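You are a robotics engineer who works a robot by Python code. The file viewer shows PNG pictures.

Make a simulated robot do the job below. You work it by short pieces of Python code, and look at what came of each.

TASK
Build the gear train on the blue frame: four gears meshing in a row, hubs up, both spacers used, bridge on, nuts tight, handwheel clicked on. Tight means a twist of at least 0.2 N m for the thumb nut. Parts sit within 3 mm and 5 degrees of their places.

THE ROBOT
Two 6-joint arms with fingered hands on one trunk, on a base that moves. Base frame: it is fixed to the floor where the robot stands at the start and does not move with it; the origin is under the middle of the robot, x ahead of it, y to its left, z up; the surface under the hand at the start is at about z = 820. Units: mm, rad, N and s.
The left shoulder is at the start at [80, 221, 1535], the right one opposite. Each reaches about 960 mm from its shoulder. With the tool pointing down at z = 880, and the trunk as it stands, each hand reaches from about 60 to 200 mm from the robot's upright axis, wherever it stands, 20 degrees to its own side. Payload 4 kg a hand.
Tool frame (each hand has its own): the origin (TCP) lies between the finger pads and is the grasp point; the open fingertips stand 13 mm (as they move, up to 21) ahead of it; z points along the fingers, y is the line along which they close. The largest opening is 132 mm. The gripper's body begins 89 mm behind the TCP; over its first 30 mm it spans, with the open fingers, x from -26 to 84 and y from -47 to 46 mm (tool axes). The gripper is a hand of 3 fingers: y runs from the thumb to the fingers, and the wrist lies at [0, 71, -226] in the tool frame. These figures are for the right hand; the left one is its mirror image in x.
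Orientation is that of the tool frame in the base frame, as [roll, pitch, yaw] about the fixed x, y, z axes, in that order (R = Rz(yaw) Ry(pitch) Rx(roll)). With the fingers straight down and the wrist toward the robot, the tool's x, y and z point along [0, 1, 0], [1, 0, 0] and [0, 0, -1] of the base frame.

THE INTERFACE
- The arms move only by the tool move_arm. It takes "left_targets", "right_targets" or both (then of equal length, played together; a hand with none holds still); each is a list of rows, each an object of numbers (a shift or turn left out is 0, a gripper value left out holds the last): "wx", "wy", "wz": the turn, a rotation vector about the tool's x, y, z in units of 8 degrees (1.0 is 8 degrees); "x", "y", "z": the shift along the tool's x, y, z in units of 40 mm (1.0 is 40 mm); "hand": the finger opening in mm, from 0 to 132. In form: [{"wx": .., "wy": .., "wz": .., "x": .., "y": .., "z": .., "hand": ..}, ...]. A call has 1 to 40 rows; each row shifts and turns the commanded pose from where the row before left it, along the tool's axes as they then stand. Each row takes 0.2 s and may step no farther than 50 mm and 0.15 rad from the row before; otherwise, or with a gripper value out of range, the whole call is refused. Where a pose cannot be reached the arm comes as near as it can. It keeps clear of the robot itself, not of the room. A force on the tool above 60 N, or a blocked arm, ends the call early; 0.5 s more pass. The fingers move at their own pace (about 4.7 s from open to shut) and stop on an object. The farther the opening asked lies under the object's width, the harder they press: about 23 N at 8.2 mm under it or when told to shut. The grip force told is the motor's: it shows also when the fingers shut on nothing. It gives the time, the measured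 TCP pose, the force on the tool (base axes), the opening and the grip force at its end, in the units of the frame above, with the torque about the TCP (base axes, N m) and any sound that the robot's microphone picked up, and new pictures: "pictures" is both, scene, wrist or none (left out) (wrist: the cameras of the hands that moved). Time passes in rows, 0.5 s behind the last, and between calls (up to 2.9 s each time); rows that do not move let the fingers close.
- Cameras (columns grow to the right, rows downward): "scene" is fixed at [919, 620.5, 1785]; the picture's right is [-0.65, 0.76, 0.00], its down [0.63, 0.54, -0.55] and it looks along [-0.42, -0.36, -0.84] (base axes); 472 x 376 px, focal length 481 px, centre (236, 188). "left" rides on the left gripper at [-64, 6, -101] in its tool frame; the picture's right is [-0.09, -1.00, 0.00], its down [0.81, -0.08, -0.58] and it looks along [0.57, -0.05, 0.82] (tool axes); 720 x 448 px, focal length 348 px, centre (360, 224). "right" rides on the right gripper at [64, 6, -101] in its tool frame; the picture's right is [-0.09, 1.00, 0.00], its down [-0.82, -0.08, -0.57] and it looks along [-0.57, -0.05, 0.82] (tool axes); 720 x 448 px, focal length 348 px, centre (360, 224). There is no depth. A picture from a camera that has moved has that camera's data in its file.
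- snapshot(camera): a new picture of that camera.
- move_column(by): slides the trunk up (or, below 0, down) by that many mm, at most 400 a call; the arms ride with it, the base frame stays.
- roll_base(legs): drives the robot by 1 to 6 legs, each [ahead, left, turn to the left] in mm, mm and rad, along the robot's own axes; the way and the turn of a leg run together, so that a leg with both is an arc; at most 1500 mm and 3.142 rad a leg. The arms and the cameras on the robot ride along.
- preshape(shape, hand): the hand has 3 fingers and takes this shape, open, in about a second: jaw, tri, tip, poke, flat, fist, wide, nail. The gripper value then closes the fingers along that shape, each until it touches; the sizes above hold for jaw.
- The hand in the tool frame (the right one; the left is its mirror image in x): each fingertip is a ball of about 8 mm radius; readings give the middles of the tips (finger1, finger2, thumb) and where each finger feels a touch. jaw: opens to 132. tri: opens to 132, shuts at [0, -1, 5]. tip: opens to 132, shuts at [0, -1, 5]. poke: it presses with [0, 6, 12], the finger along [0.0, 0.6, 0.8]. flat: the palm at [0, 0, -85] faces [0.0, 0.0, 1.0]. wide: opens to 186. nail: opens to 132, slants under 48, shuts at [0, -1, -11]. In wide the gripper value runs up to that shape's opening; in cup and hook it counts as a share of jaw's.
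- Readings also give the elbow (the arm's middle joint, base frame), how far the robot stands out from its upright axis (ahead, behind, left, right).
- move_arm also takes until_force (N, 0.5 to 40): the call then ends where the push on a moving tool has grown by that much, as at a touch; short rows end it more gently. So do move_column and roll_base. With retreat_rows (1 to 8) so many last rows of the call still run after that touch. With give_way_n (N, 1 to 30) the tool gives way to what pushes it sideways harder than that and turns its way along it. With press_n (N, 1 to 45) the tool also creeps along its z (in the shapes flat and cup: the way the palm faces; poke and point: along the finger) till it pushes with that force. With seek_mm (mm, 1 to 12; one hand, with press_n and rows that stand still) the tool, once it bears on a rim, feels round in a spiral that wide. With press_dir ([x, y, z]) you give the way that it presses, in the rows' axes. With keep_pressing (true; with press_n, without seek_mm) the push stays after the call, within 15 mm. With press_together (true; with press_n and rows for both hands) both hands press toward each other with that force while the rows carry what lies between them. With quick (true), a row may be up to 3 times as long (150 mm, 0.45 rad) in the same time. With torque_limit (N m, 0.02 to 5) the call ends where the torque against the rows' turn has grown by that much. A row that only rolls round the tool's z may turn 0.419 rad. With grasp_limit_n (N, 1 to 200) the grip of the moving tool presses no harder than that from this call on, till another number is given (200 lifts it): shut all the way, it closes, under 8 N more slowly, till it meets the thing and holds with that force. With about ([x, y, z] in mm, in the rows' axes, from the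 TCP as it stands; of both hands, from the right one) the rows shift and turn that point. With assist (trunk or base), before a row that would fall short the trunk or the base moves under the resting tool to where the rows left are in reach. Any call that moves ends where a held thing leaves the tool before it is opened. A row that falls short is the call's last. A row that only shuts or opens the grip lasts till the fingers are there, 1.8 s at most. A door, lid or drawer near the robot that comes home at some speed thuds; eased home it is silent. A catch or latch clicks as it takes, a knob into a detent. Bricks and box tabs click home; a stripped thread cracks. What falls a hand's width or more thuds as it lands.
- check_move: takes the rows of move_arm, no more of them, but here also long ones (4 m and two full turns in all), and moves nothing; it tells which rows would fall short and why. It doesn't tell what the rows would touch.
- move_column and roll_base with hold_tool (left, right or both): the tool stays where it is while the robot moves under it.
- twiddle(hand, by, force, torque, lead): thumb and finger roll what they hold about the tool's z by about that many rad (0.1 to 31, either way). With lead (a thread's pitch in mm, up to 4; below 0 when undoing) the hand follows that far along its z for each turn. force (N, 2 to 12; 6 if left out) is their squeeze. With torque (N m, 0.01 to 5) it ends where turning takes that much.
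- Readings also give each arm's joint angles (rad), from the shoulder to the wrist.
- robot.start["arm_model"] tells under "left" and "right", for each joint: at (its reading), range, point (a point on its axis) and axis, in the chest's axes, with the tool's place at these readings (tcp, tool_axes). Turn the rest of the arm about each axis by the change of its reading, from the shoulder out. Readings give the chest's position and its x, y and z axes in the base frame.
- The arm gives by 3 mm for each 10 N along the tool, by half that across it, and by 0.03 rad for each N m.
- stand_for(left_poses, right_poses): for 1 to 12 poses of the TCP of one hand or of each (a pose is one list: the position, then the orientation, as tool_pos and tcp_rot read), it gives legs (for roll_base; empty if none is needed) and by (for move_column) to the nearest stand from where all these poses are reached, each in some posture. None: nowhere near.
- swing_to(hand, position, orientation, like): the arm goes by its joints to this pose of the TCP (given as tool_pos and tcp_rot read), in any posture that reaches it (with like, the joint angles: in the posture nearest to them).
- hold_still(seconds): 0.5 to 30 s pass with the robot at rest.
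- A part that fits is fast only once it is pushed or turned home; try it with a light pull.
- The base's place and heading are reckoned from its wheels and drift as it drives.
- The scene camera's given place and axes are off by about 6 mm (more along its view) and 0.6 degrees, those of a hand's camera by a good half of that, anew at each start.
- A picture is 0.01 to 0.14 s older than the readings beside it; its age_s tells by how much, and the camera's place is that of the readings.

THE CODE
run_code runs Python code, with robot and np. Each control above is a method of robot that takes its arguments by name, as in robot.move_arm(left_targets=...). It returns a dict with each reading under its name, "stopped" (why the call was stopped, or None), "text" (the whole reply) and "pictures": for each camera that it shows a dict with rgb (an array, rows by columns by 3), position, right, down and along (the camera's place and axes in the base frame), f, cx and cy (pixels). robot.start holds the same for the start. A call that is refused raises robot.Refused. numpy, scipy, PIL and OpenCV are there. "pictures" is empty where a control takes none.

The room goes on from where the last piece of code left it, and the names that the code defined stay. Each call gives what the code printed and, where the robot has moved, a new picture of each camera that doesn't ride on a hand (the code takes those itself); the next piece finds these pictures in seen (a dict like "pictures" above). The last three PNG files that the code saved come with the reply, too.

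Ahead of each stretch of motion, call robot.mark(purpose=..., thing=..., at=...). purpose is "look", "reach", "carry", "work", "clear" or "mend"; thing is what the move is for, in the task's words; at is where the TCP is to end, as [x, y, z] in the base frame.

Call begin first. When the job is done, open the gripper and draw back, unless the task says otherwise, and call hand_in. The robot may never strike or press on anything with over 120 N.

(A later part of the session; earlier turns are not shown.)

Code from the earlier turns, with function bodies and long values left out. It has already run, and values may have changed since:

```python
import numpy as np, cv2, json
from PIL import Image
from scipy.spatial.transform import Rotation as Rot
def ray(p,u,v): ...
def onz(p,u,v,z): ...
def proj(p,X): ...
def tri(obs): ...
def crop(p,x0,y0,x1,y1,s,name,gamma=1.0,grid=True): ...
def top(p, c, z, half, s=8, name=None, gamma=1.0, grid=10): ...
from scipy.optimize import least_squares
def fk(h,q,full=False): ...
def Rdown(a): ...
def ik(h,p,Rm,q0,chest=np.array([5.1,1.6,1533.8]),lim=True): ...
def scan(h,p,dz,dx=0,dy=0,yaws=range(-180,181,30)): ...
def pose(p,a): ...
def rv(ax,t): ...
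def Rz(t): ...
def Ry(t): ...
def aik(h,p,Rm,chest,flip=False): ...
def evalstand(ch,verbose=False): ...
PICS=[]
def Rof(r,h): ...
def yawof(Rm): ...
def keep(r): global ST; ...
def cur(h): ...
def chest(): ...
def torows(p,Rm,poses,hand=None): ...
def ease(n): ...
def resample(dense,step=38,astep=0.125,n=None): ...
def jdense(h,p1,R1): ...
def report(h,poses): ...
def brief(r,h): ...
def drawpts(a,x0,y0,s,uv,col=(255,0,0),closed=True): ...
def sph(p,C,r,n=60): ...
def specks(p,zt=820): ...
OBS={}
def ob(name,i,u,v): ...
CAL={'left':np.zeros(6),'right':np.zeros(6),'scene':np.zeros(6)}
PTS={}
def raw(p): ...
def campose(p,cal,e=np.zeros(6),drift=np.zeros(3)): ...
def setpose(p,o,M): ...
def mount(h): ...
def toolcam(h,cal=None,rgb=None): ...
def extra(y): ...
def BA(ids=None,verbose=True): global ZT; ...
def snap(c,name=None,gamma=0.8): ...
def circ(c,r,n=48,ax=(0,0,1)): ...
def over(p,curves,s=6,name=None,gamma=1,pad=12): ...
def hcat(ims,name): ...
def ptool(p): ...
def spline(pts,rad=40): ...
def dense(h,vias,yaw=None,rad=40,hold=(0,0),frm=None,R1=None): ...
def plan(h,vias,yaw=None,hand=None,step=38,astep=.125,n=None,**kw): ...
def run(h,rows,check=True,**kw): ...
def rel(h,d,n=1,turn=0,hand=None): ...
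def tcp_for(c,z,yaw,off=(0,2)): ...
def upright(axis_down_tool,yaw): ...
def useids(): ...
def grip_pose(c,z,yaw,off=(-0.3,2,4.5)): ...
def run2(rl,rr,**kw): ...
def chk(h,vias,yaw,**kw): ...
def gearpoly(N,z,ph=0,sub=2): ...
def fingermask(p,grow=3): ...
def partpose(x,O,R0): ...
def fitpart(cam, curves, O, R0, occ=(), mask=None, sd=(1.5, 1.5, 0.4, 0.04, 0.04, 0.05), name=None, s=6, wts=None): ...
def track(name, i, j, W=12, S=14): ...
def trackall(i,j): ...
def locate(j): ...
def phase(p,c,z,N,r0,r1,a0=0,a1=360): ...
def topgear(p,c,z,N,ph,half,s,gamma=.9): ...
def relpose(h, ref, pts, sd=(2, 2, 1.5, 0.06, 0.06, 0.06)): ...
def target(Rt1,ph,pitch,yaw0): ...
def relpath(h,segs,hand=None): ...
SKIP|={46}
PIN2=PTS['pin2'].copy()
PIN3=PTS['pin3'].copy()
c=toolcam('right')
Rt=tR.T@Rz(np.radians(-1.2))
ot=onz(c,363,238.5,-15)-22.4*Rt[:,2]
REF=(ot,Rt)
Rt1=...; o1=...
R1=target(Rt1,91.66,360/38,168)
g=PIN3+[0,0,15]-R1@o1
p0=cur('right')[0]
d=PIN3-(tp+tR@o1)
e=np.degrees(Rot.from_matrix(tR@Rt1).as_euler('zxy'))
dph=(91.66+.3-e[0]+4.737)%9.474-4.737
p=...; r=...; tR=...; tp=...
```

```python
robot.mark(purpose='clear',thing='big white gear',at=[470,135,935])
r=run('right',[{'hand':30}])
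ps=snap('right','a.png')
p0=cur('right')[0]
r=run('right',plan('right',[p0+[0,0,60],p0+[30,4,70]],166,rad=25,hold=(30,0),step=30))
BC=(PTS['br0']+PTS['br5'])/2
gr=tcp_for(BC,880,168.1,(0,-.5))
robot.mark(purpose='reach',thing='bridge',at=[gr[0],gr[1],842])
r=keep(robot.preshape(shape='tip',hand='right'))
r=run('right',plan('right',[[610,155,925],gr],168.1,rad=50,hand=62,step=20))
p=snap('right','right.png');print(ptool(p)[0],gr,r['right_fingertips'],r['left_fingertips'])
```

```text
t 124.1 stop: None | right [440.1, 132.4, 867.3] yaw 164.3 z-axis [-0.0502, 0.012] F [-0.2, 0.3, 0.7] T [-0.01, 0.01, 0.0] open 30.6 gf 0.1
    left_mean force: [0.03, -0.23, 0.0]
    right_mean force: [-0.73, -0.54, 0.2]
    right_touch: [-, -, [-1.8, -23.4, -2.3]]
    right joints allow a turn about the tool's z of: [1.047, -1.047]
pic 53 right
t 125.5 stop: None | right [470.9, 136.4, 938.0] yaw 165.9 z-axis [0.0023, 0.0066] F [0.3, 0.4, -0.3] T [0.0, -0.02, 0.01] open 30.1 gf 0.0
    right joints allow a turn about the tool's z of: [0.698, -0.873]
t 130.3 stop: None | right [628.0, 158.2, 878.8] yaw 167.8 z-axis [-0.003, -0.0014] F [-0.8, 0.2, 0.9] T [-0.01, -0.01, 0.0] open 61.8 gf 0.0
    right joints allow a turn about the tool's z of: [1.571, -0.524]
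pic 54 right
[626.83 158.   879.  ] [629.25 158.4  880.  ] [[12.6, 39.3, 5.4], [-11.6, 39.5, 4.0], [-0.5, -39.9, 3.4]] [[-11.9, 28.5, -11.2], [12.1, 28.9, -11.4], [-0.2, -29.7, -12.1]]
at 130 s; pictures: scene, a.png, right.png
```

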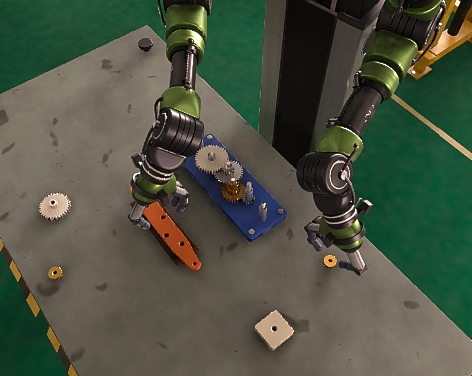

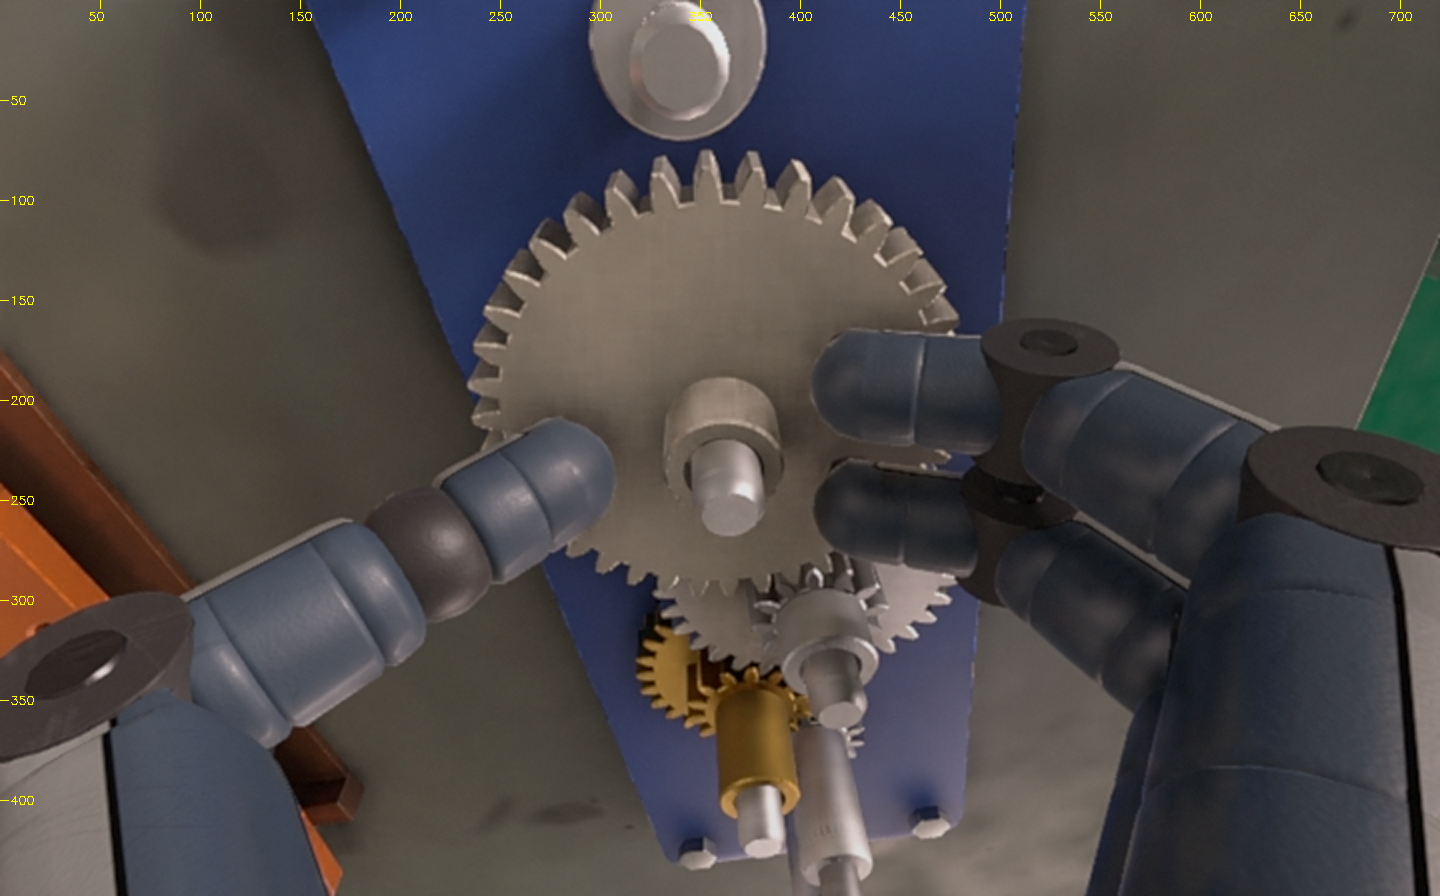

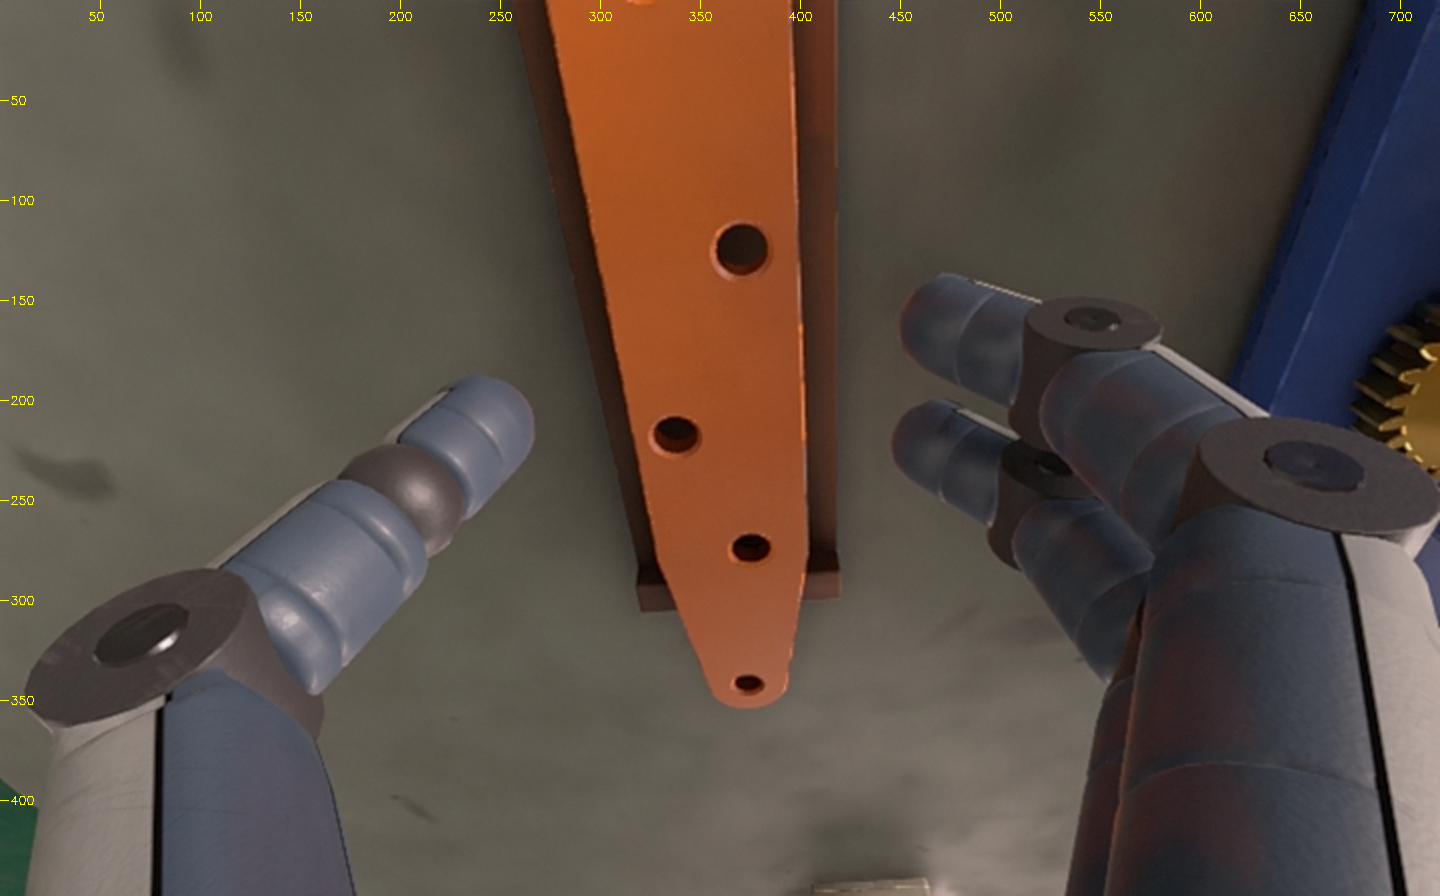

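```python
for n,u,v in [('br3',371.3,125.3),('br2',337.8,218.5),('br1',375.5,275),('br0',374.5,342.7)]: ob(n,54,u,v)
OBS['shaft']={};ob('shaft',45,374,297.3);ob('shaft',47,388.7,407);ob('shaft',51,412,400.3)
OBS['shoulderL']={};ob('shoulderL',20,381.5,273.7);ob('shoulderL',23,393,386.7);ob('shoulderL',14,470.5,52.3);ob('shoulderL',51,404.7,409.5)
SKIP|={48,49,50,52,53}
y=BA(useids(),verbose=['pin1','pin2','pin3','hole','shaft','studL','studR','shoulderL','br0','br1','br2','br3','br4','br5'])
BC=(PTS['br0']+PTS['br5'])/2;eu=PTS['br0']-PTS['br5'];eu[2]=0;eu/=np.linalg.norm(eu);ew=np.cross([0,0,1],eu)
def rect(l,w,z): return np.array([np.r_[BC[:2],z]+a*l*eu+b*w*ew for a,b in [(-1,-1),(1,-1),(1,1),(-1,1)]])
p=PICS[14];a=crop(p,400,200,720,440,5,None,.7)
for cv_ in [rect(66,20.5,841),rect(66,20.5,833),rect(85,31,821.2),rect(85,31,824.2)]: drawpts(a,400,200,5,proj(p,cv_),(0,255,0))
Image.fromarray(a).save('a.png')
p=PICS[54];print([(onz(p,u,v,841)-BC)@ew for u,v in [(294.5,100),(398.5,100),(323,250),(403.3,250)]],[(onz(p,u,v,824)-BC)@ew for u,v in [(278,100),(418.5,100)]])
over(PICS[47],[circ(np.r_[PTS[n][:2],881.4],9) for n in ('pin1','pin2','hole')]+[circ(np.r_[PTS['studL'][:2],883],10)],5,'b.png',.8);
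```

```text
left [-0.68  0.86  3.06] [ 0.01  0.46 -0.16] sd [0.2  0.22 0.33]
right [ 0.49 -0.    5.19] [ 0.33  0.25 -0.06] sd [0.2  0.22 0.33]
scene [-1.93 -3.36  5.67] [-0.39  0.07  0.3 ] sd [2.07 1.83 0.83]
drift [-0.12 -0.85  0.  ] table 821.32 0.37 specks 32 obs 262 rms 0.21
br0 [654.12 275.64 840.73] {6: 0.1, 9: 0.3, 13: 0.1, 12: 0.1, 14: 0.4, 20: 0.2, 23: 0.2, 51: 0.1, 54: 0.2}
br1 [637.69 221.71 840.7 ] {6: 0.2, 9: 0.0, 8: 0.3, 13: 1.0, 20: 0.1, 45: 0.1, 54: 0.6}
br2 [644.93 181.94 840.76] {6: 0.2, 8: 0.2, 9: 0.1, 18: 0.3, 20: 0.2, 45: 0.0, 47: 91.6, 54: 0.0}
br3 [617.78 144.35 840.53] {6: 0.1, 8: 0.2, 9: 0.2, 20: 0.1, 45: 0.2, 51: 0.2, 54: 0.3}
br4 [619.75  93.78 840.92] {6: 0.6, 8: 0.3, 2: 0.1, 9: 0.2, 13: 0.2, 14: 0.4, 16: 0.8, 18: 0.2, 31: 0.7, 39: 1.2}
br5 [605.1   40.96 841.12] {6: 0.3, 2: 0.1, 9: 0.0, 13: 0.4, 14: 0.1, 39: 0.8}
hole [457.19 259.76 837.4 ] {13: 0.0, 9: 0.0}
studL [473.55 313.39 902.92] {13: 0.0, 14: 0.2, 16: 0.2, 20: 0.1, 23: 0.5, 45: 0.6, 51: 0.4}
pin2 [437.2  182.35 892.06] {14: 0.2, 9: 0.5, 16: 0.0, 20: 1.2, 31: 0.4, 23: 0.3, 39: 0.2, 47: 0.3}
pin3 [439.09 132.17 892.13] {14: 0.3, 2: 0.1, 9: 0.1, 16: 0.0, 31: 0.6, 39: 0.2, 45: 0.0, 47: 0.1}
pin1 [464.41 220.15 891.8 ] {9: 0.2, 16: 0.1, 31: 1.6, 23: 0.2, 47: 0.3, 51: 0.5}
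studR [424.32  79.34 902.74] {2: 0.6, 9: 0.3, 31: 0.4, 39: 0.2, 51: 0.1}
shaft [456.58 259.32 907.58] {45: 0.3, 47: 0.0, 51: 0.3}
shoulderL [473.6  313.74 883.14] {20: 0.3, 23: 0.2, 14: 0.1, 51: 0.1}
[np.float64(-19.152703810424097), np.float64(19.844576707003018), np.float64(-19.92027291543404), np.float64(19.687928508404575)] [np.float64(-29.583386567606905), np.float64(29.769239011018662)]
at 130 s; pictures: a.png, b.png
```

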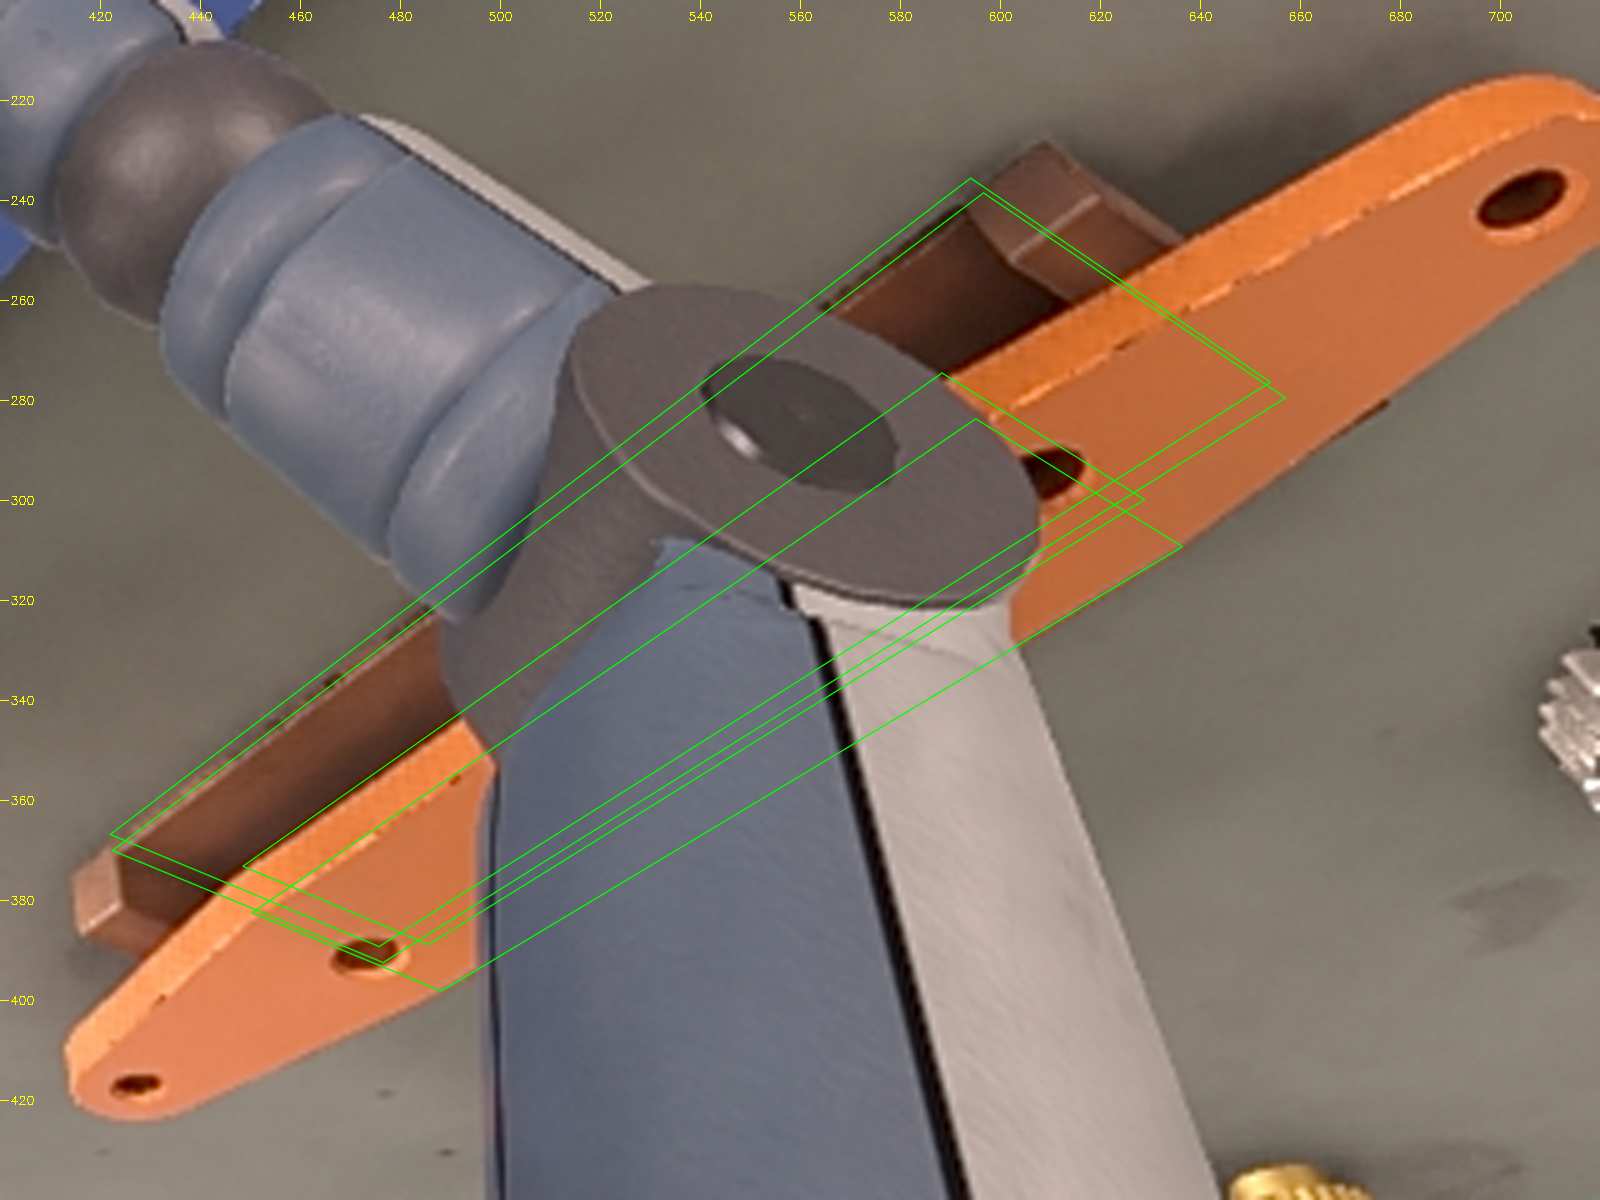

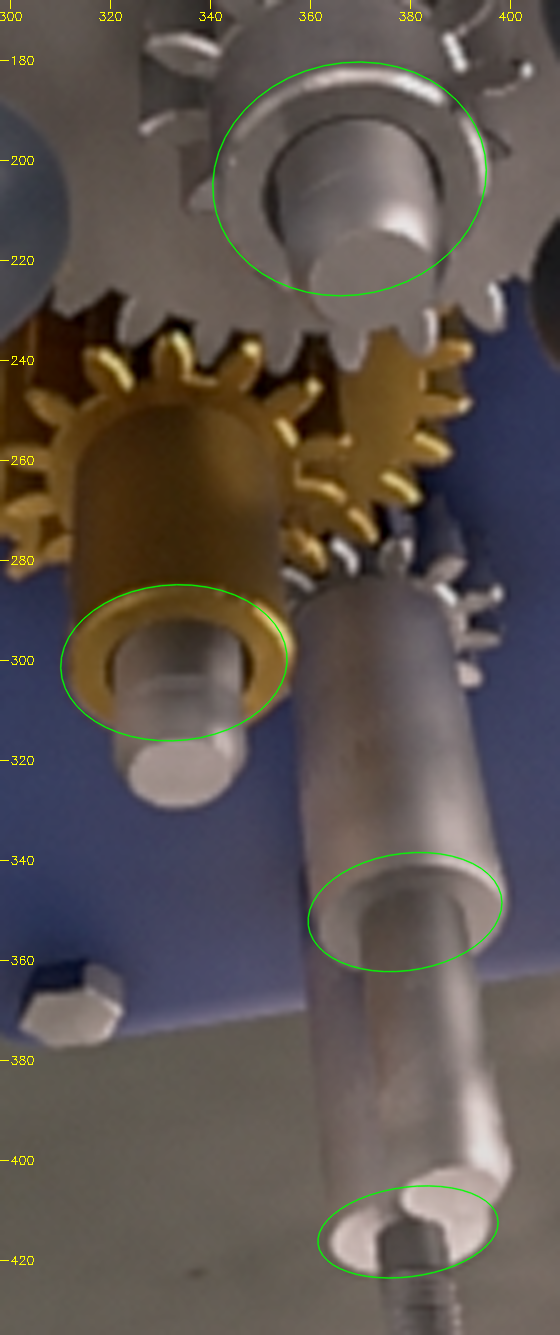

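```python
del OBS['br2'][47];ob('br1',47,43.5,336)
R1=upright([0,-.02,1],168.15);g=np.r_[BC[:2],837.3]-R1@[0,-.3,4.3]
r=run('right',plan('right',[g+[0,0,22],g],R1=R1,step=12,rad=8,hand=52,frm=ptool(PICS[54])))
p=snap('right','right.png');trackall(54,p['id']);tp,tR=locate(p['id']);print(tp,g,yawof(tR),r['right_fingertips'])
```

```text
t 131.8 stop: None | right [630.3, 157.6, 841.9] yaw 168.2 z-axis [-0.0196, 0.002] F [0.4, 0.0, 0.1] T [0.01, 0.01, 0.01] open 51.9 gf 0.1
    right joints allow a turn about the tool's z of: [1.92, -0.524]
pic 55 right
{'br0': 0.96, 'br1': 0.95, 'br2': 0.95, 'br3': 0.89}
located 4 0.6887139414721446
[630.12 157.86 842.17] [629.4  158.34 841.61] 168.20789473336217 [[11.7, 33.0, 5.2], [-12.3, 33.6, 5.0], [-0.1, -35.2, 4.2]]
at 132 s; pictures: scene, right.png
```

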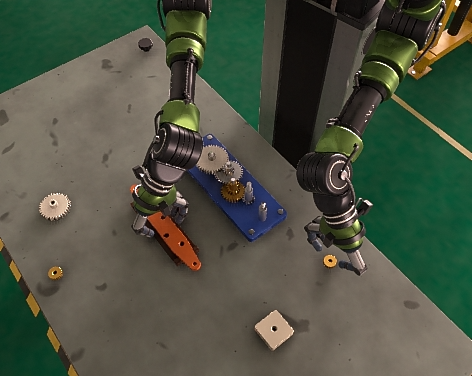

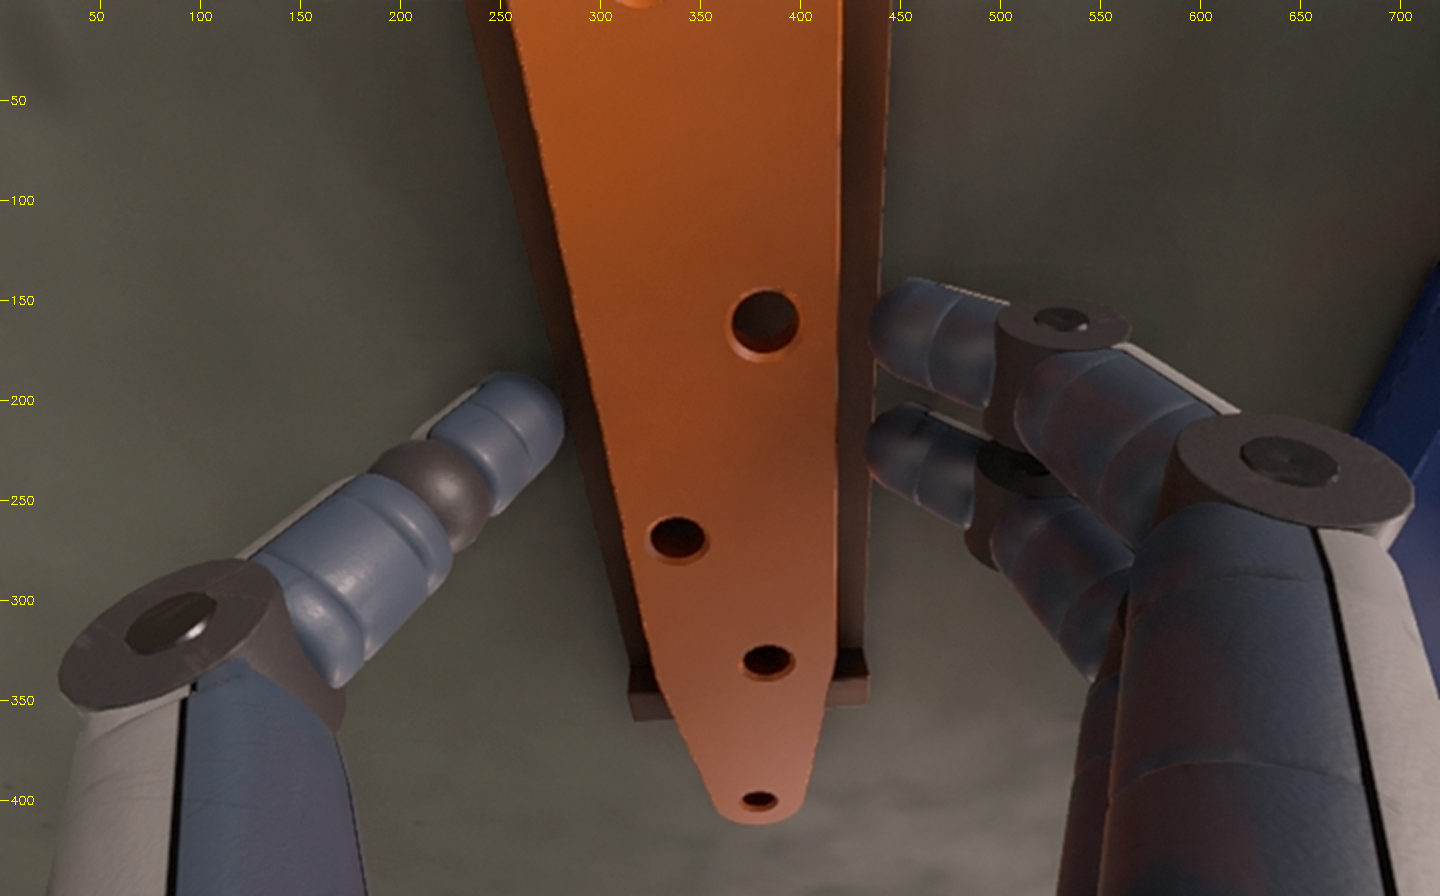

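```python
r=run('right',[{'hand':20}]*5,grasp_limit_n=18);print(r['right_fingertips'])
robot.mark(purpose='carry',thing='bridge',at=[449,196.4,892])
if 34<r['right_opening']<44:
    r=run('right',rel('right',[0,0,24],3))
p=snap('right','right.png')
```

```text
t 133.6 stop: None | right [630.8, 157.2, 841.8] yaw 168.2 z-axis [-0.0196, 0.002] F [-0.2, -1.1, -0.5] T [0.0, 0.01, 0.0] open 36.7 gf 17.7
    left_mean force: [0.11, -0.01, 0.16]
    right_mean force: [0.21, -0.19, 0.09]
    right_touch: [[12.3, 20.4, 5.4], [-11.7, 20.9, 5.0], [0.0, -19.6, 3.6]]
    right joints allow a turn about the tool's z of: [1.92, -0.524]
[[12.2, 26.7, 4.9], [-12.0, 25.6, 5.1], [-0.2, -25.3, 2.9]]
t 134.7 stop: None | right [629.3, 157.0, 866.5] yaw 168.2 z-axis [-0.0196, 0.002] F [-0.7, -0.5, -1.5] T [0.0, -0.02, 0.02] open 36.7 gf 18.2
    right_touch: [[12.0, 21.3, 4.7], [-10.9, 20.9, 5.2], [0.2, -19.2, 3.4]]
    right joints allow a turn about the tool's z of: [1.571, -0.524]
pic 56 right
at 135 s; pictures: scene, right.png
```

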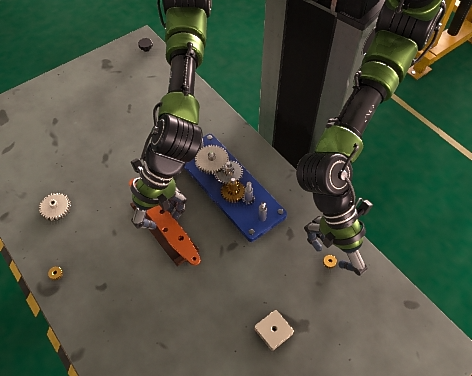

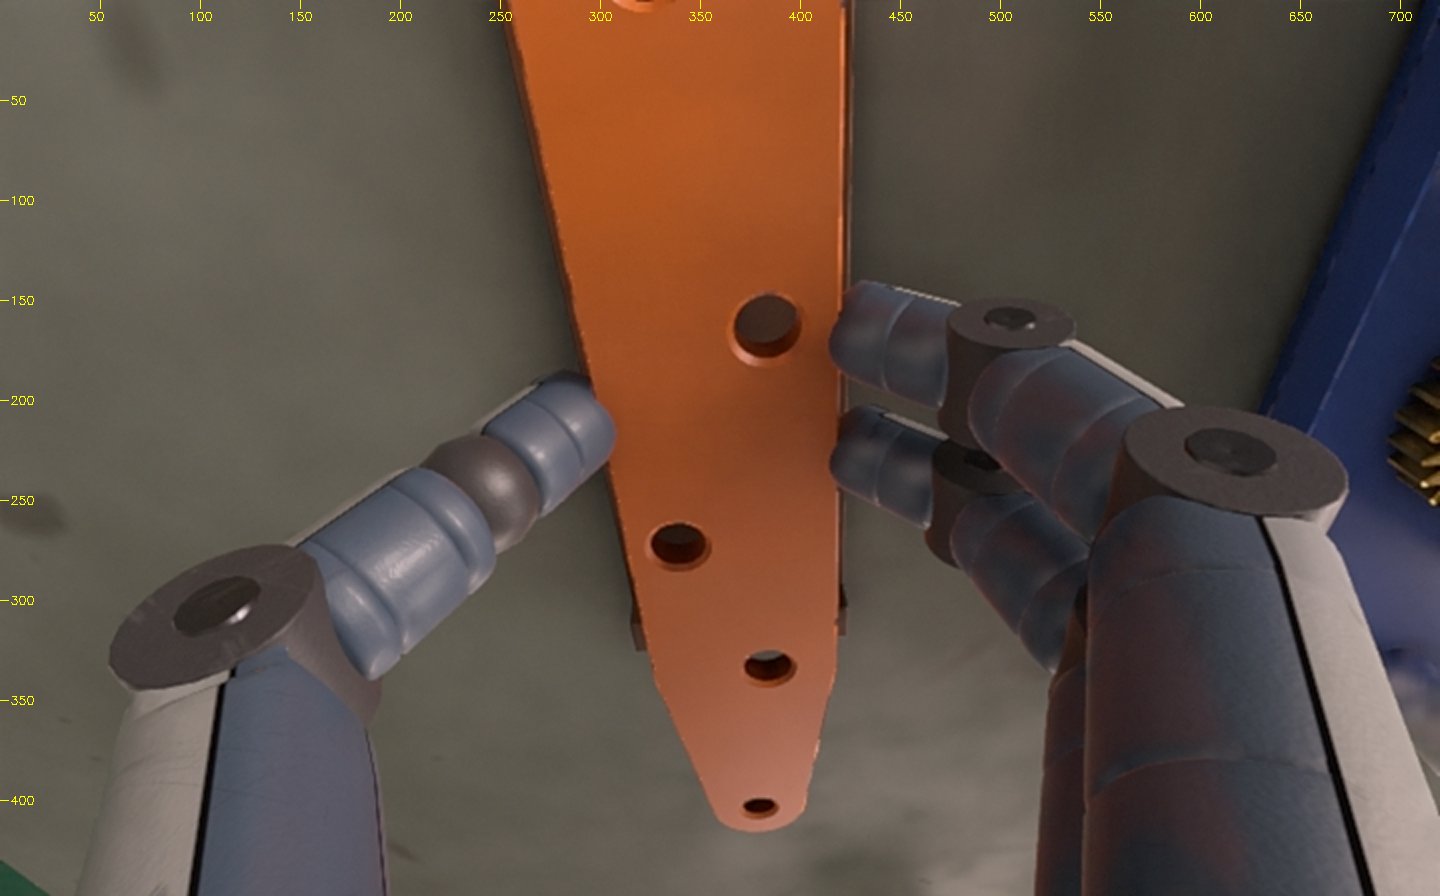

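```python
for i,u,v in [(23,452.3,327.5),(45,419,289),(47,436,353.5),(51,449.5,360),(9,280.6,211.3)]: ob('bolt3',i,u,v)
def flow(i,j,uv,W=18,S=10):
    u0,v0=int(uv[0]),int(uv[1]);a,b=PICS[i]['rgb'],PICS[j]['rgb']
    T=np.ascontiguousarray(a[v0-W:v0+W+1,u0-W:u0+W+1]);I=np.ascontiguousarray(b[v0-W-S:v0+W+S+1,u0-W-S:u0+W+S+1])
    c=cv2.matchTemplate(I,T,cv2.TM_CCOEFF_NORMED);y_,x_=np.unravel_index(c.argmax(),c.shape)
    dx=(c[y_,x_-1]-c[y_,x_+1])/2/(c[y_,x_-1]-2*c[y_,x_]+c[y_,x_+1]);dy=(c[y_-1,x_]-c[y_+1,x_])/2/(c[y_-1,x_]-2*c[y_,x_]+c[y_+1,x_])
    return np.array(uv)+[x_-S+dx,y_-S+dy]
BN=['br0','br1','br2','br3','br4','br5'];FN=['studL','hole','pin1','pin2','pin3','studR']
B=np.array([PTS[n][:2] for n in BN]);F=np.array([PTS[n][:2] for n in FN]);Bm,Fm=B.mean(0),F.mean(0);b_,f_=B-Bm,F-Fm
th=np.arctan2((b_[:,0]*f_[:,1]-b_[:,1]*f_[:,0]).sum(),(b_*f_).sum());print(np.degrees(th),f_-b_@Rz(th)[:2,:2].T)
tp,tR=ptool(PICS[55]);REFB=(tR.T@(np.r_[Bm,833]-tp),tR.T)
def bridgepose(j): return relpose('right',REFB,[(7.8,OBS[n][55],flow(55,j,OBS[n][55],W=20 if n=='br3' else 14)) for n in BN[:4]],sd=(1,1,1,.03,.03,.03))
o1,Rt1=bridgepose(56)
R1=Rz(th)@Rt1.T;g=np.r_[Fm,919]-R1@o1;print(g,yawof(R1),R1[:,2])
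p0=cur('right')[0]
r=run('right',plan('right',[p0+[0,0,75],g+[0,0,14],g],R1=R1,rad=[55,25],step=30))
p=snap('right','right.png');print(ptool(p)[0],g)
```

```text
-0.07926714971391258 [[-0.13 -0.34]
 [ 0.02 -0.07]
 [ 0.06  0.1 ]
 [ 0.05 -0.16]
 [ 0.03  0.25]
 [-0.02  0.22]]
moved [-0.49  0.16 -0.92] [ 0.69 -0.32  0.05] res 0.16650866758402572 sd [0.4  0.12 0.62 0.02 0.   0.  ]
[449.61 195.49 927.23] 168.17154625435765 [-0.03 -0.   -1.  ]
t 137.9 stop: None | right [450.8, 194.8, 926.2] yaw 168.3 z-axis [-0.0304, -0.0059] F [0.6, -0.5, -1.7] T [0.02, -0.01, 0.03] open 36.7 gf 17.9
    right_touch: [[11.9, 20.9, 5.1], [-11.6, 20.7, 4.7], [0.9, -19.6, 3.0]]
    right joints allow a turn about the tool's z of: [0.698, -1.047]
pic 57 right
[449.07 195.45 927.43] [449.61 195.49 927.23]
at 138 s; pictures: scene, right.png
```

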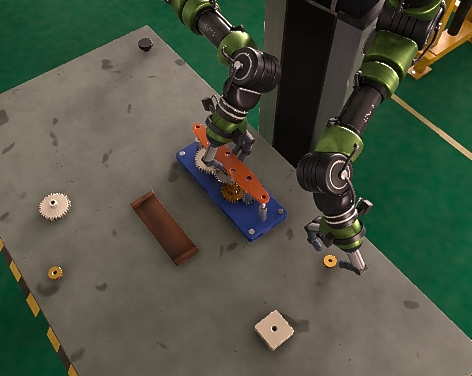

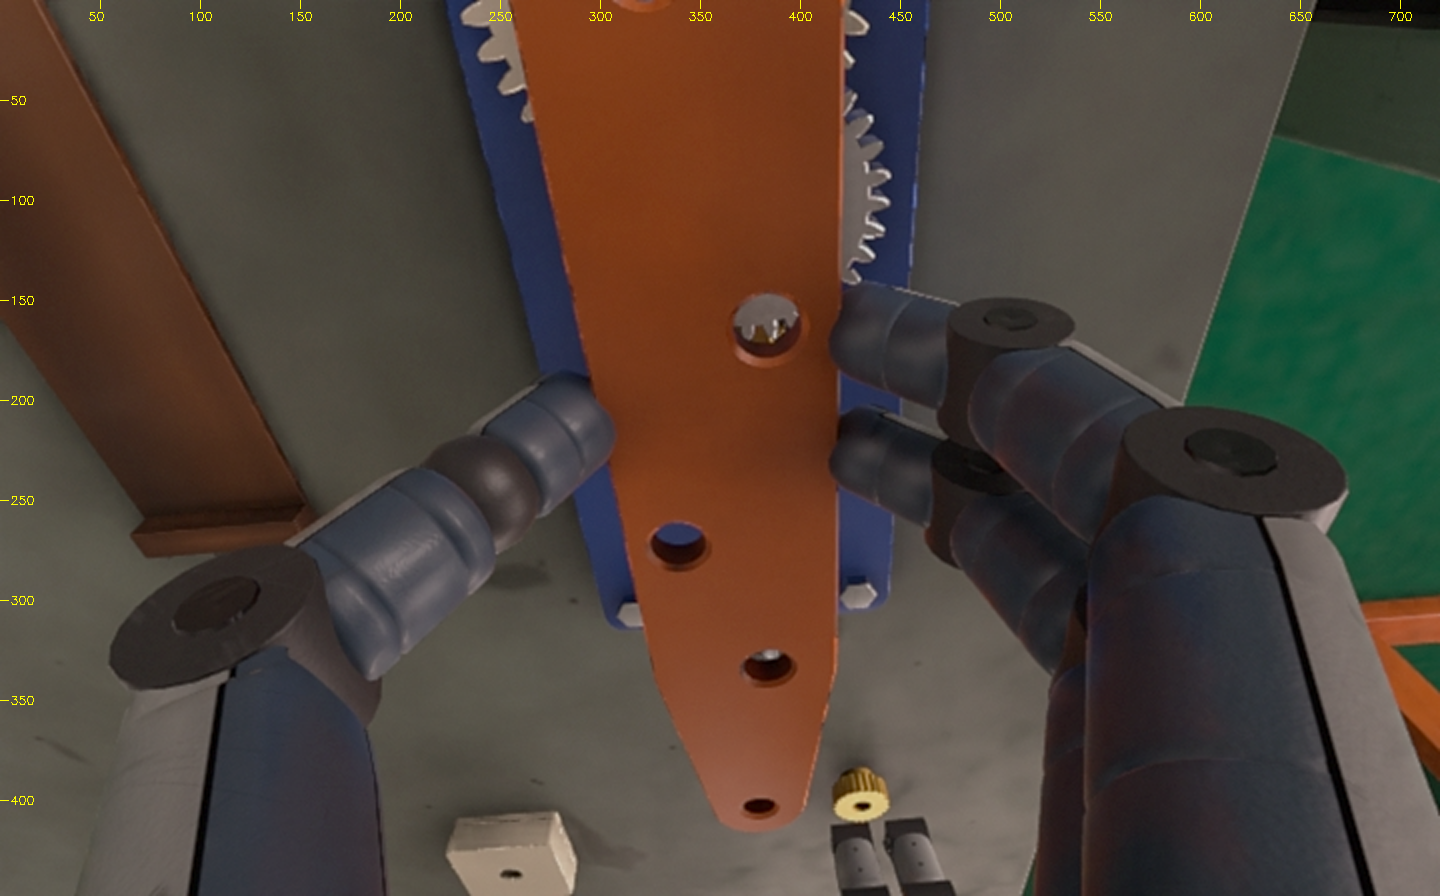

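```python
PTS['bolt3']=tri([(PICS[i],*uv) for i,uv in OBS['bolt3'].items()])[0];print(PTS['bolt3'])
for n,u,v in [('bolt3',429,299),('bolt4',317.5,309),('nut2',431.5,403),('blockhole',255.5,437.5)]: ob(n,57,u,v)
def locate2(j,rims):
    p=PICS[j];L=[(PTS[n],OBS[n][j]) for n in OBS if j in OBS[n] and n in PTS];sc=np.array([.9]*3+[.002]*3)
    def f(x):
        setpose(p,*campose(p,CAL[p['cam']],x*sc))
        return np.r_[np.concatenate([(proj(p,X)-uv)/.4 for X,uv in L]),[(np.linalg.norm((onz(p,u,v,z)-c_)[:2])-r_)/.35 for c_,z,r_,l in rims for u,v in l],x]
    s=least_squares(f,np.zeros(6),loss='soft_l1');e=f(s.x);print('located',e);return ptool(p)
tp,tR=locate2(57,[(PIN2,858.3,34,[(445,102),(445,87.3),(442,117.3),(441.5,72),(436,57),(437,130)]),(PIN3,869.3,40,[(231,11.5),(239,31),(250,47.5),(262,61),(434,13.5)])])
o1,Rt1=bridgepose(57)
Hb=(tp+tR@o1)+np.c_[b_,np.zeros(6)]@(tR@Rt1).T;print(tp,'\n',np.c_[F-Hb[:,:2],Hb[:,2]],PTS['shaft']-Hb[1])
```

```text
[435.4  335.94 842.03]
located [ 1.13 -2.41 -0.27  0.24 -1.02  0.82  0.63 -0.13  0.15  0.06  0.29 -0.52  0.54  0.52 -0.69  0.42  0.   -0.49 -0.41  1.13 -0.95 -0.69 -0.15 -0.45  0.23]
moved [-0.46  0.38 -1.66] [-0.59 -0.07  0.17] res 0.5027122222306843 sd [0.4  0.12 0.62 0.02 0.   0.  ]
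[450.2  194.59 926.83] 
 [[ -0.53   0.56 918.71]
 [ -0.34   0.82 919.09]
 [ -0.27   1.   918.98]
 [ -0.25   0.72 919.57]
 [ -0.24   1.13 919.57]
 [ -0.24   1.09 919.91]] [ -0.96   0.38 -11.52]
at 138 s; pictures: none, as the robot has not moved
```

```python
r=run('right',relpath('right',[([-.6,.7,-8],2),([0,0,-14],5)]),until_force=5)
p=snap('right','right.png');o1,Rt1=bridgepose(p['id']);print(ptool(p)[0])
```

```text
t 139.7 stop: None | right [449.7, 195.3, 905.2] yaw 168.3 z-axis [-0.0283, -0.0054] F [-0.1, -0.6, -2.4] T [0.04, -0.02, 0.01] open 35.6 gf 17.9
    right_touch: [[12.0, 21.2, 5.2], [-12.4, 21.7, 4.1], [0.3, -20.2, 3.7]]
    right joints allow a turn about the tool's z of: [0.698, -1.047]
pic 58 right
moved [-2.94 -1.29  4.11] [ 7.66 -2.17  0.64] res 5.00822420748699 sd [0.39 0.13 0.61 0.02 0.   0.  ]
[449.93 195.85 905.26]
at 140 s; pictures: scene, right.png
```

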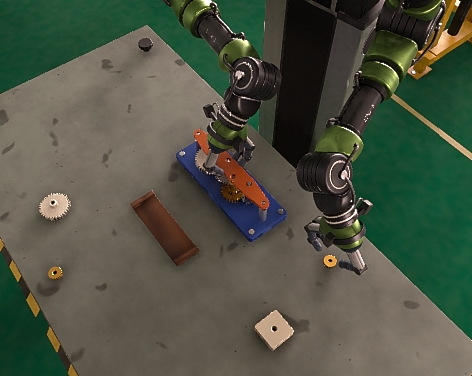

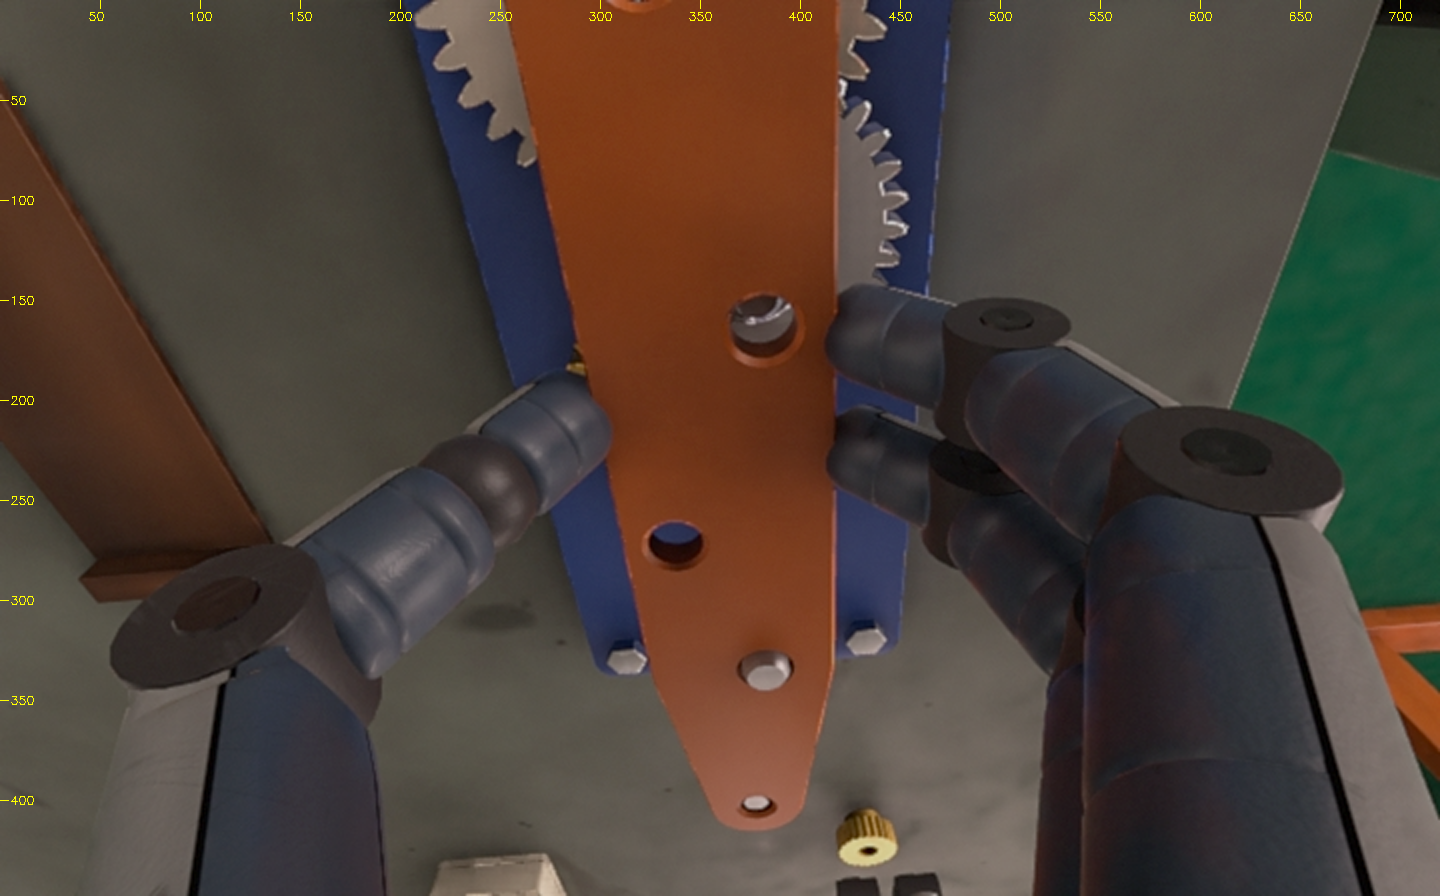

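```python
r=run('right',relpath('right',[([.4,0,-3],1),([0,0,-14],6)]),until_force=6)
p=snap('right','right.png');print(ptool(p)[0]);p=snap('scene');crop(p,160,100,300,250,7,'a.png');
```

```text
t 141.9 stop: stopped in row 7 (right hand): the force on the tool changed by as much as was asked; the commanded pose now lies on the row's line, as far along as the tool got | right [450.4, 194.2, 891.4] yaw 168.3 z-axis [-0.0265, -0.0068] F [-1.1, -1.5, -0.8] T [-0.01, -0.01, 0.01] open 35.8 gf 18.1
    right_touch: [[11.7, 19.9, 5.3], [-12.3, 20.6, 5.3], [0.1, -20.0, 4.0]]
    right joints allow a turn about the tool's z of: [0.873, -1.047]
    stopped in row 7 (right hand): the force on the tool changed by as much as was asked; the commanded pose now lies on the row's line, as far along as the tool got
pic 59 right
[449.25 196.81 892.17]
pic 60 scene
at 142 s; pictures: scene, right.png, a.png
```

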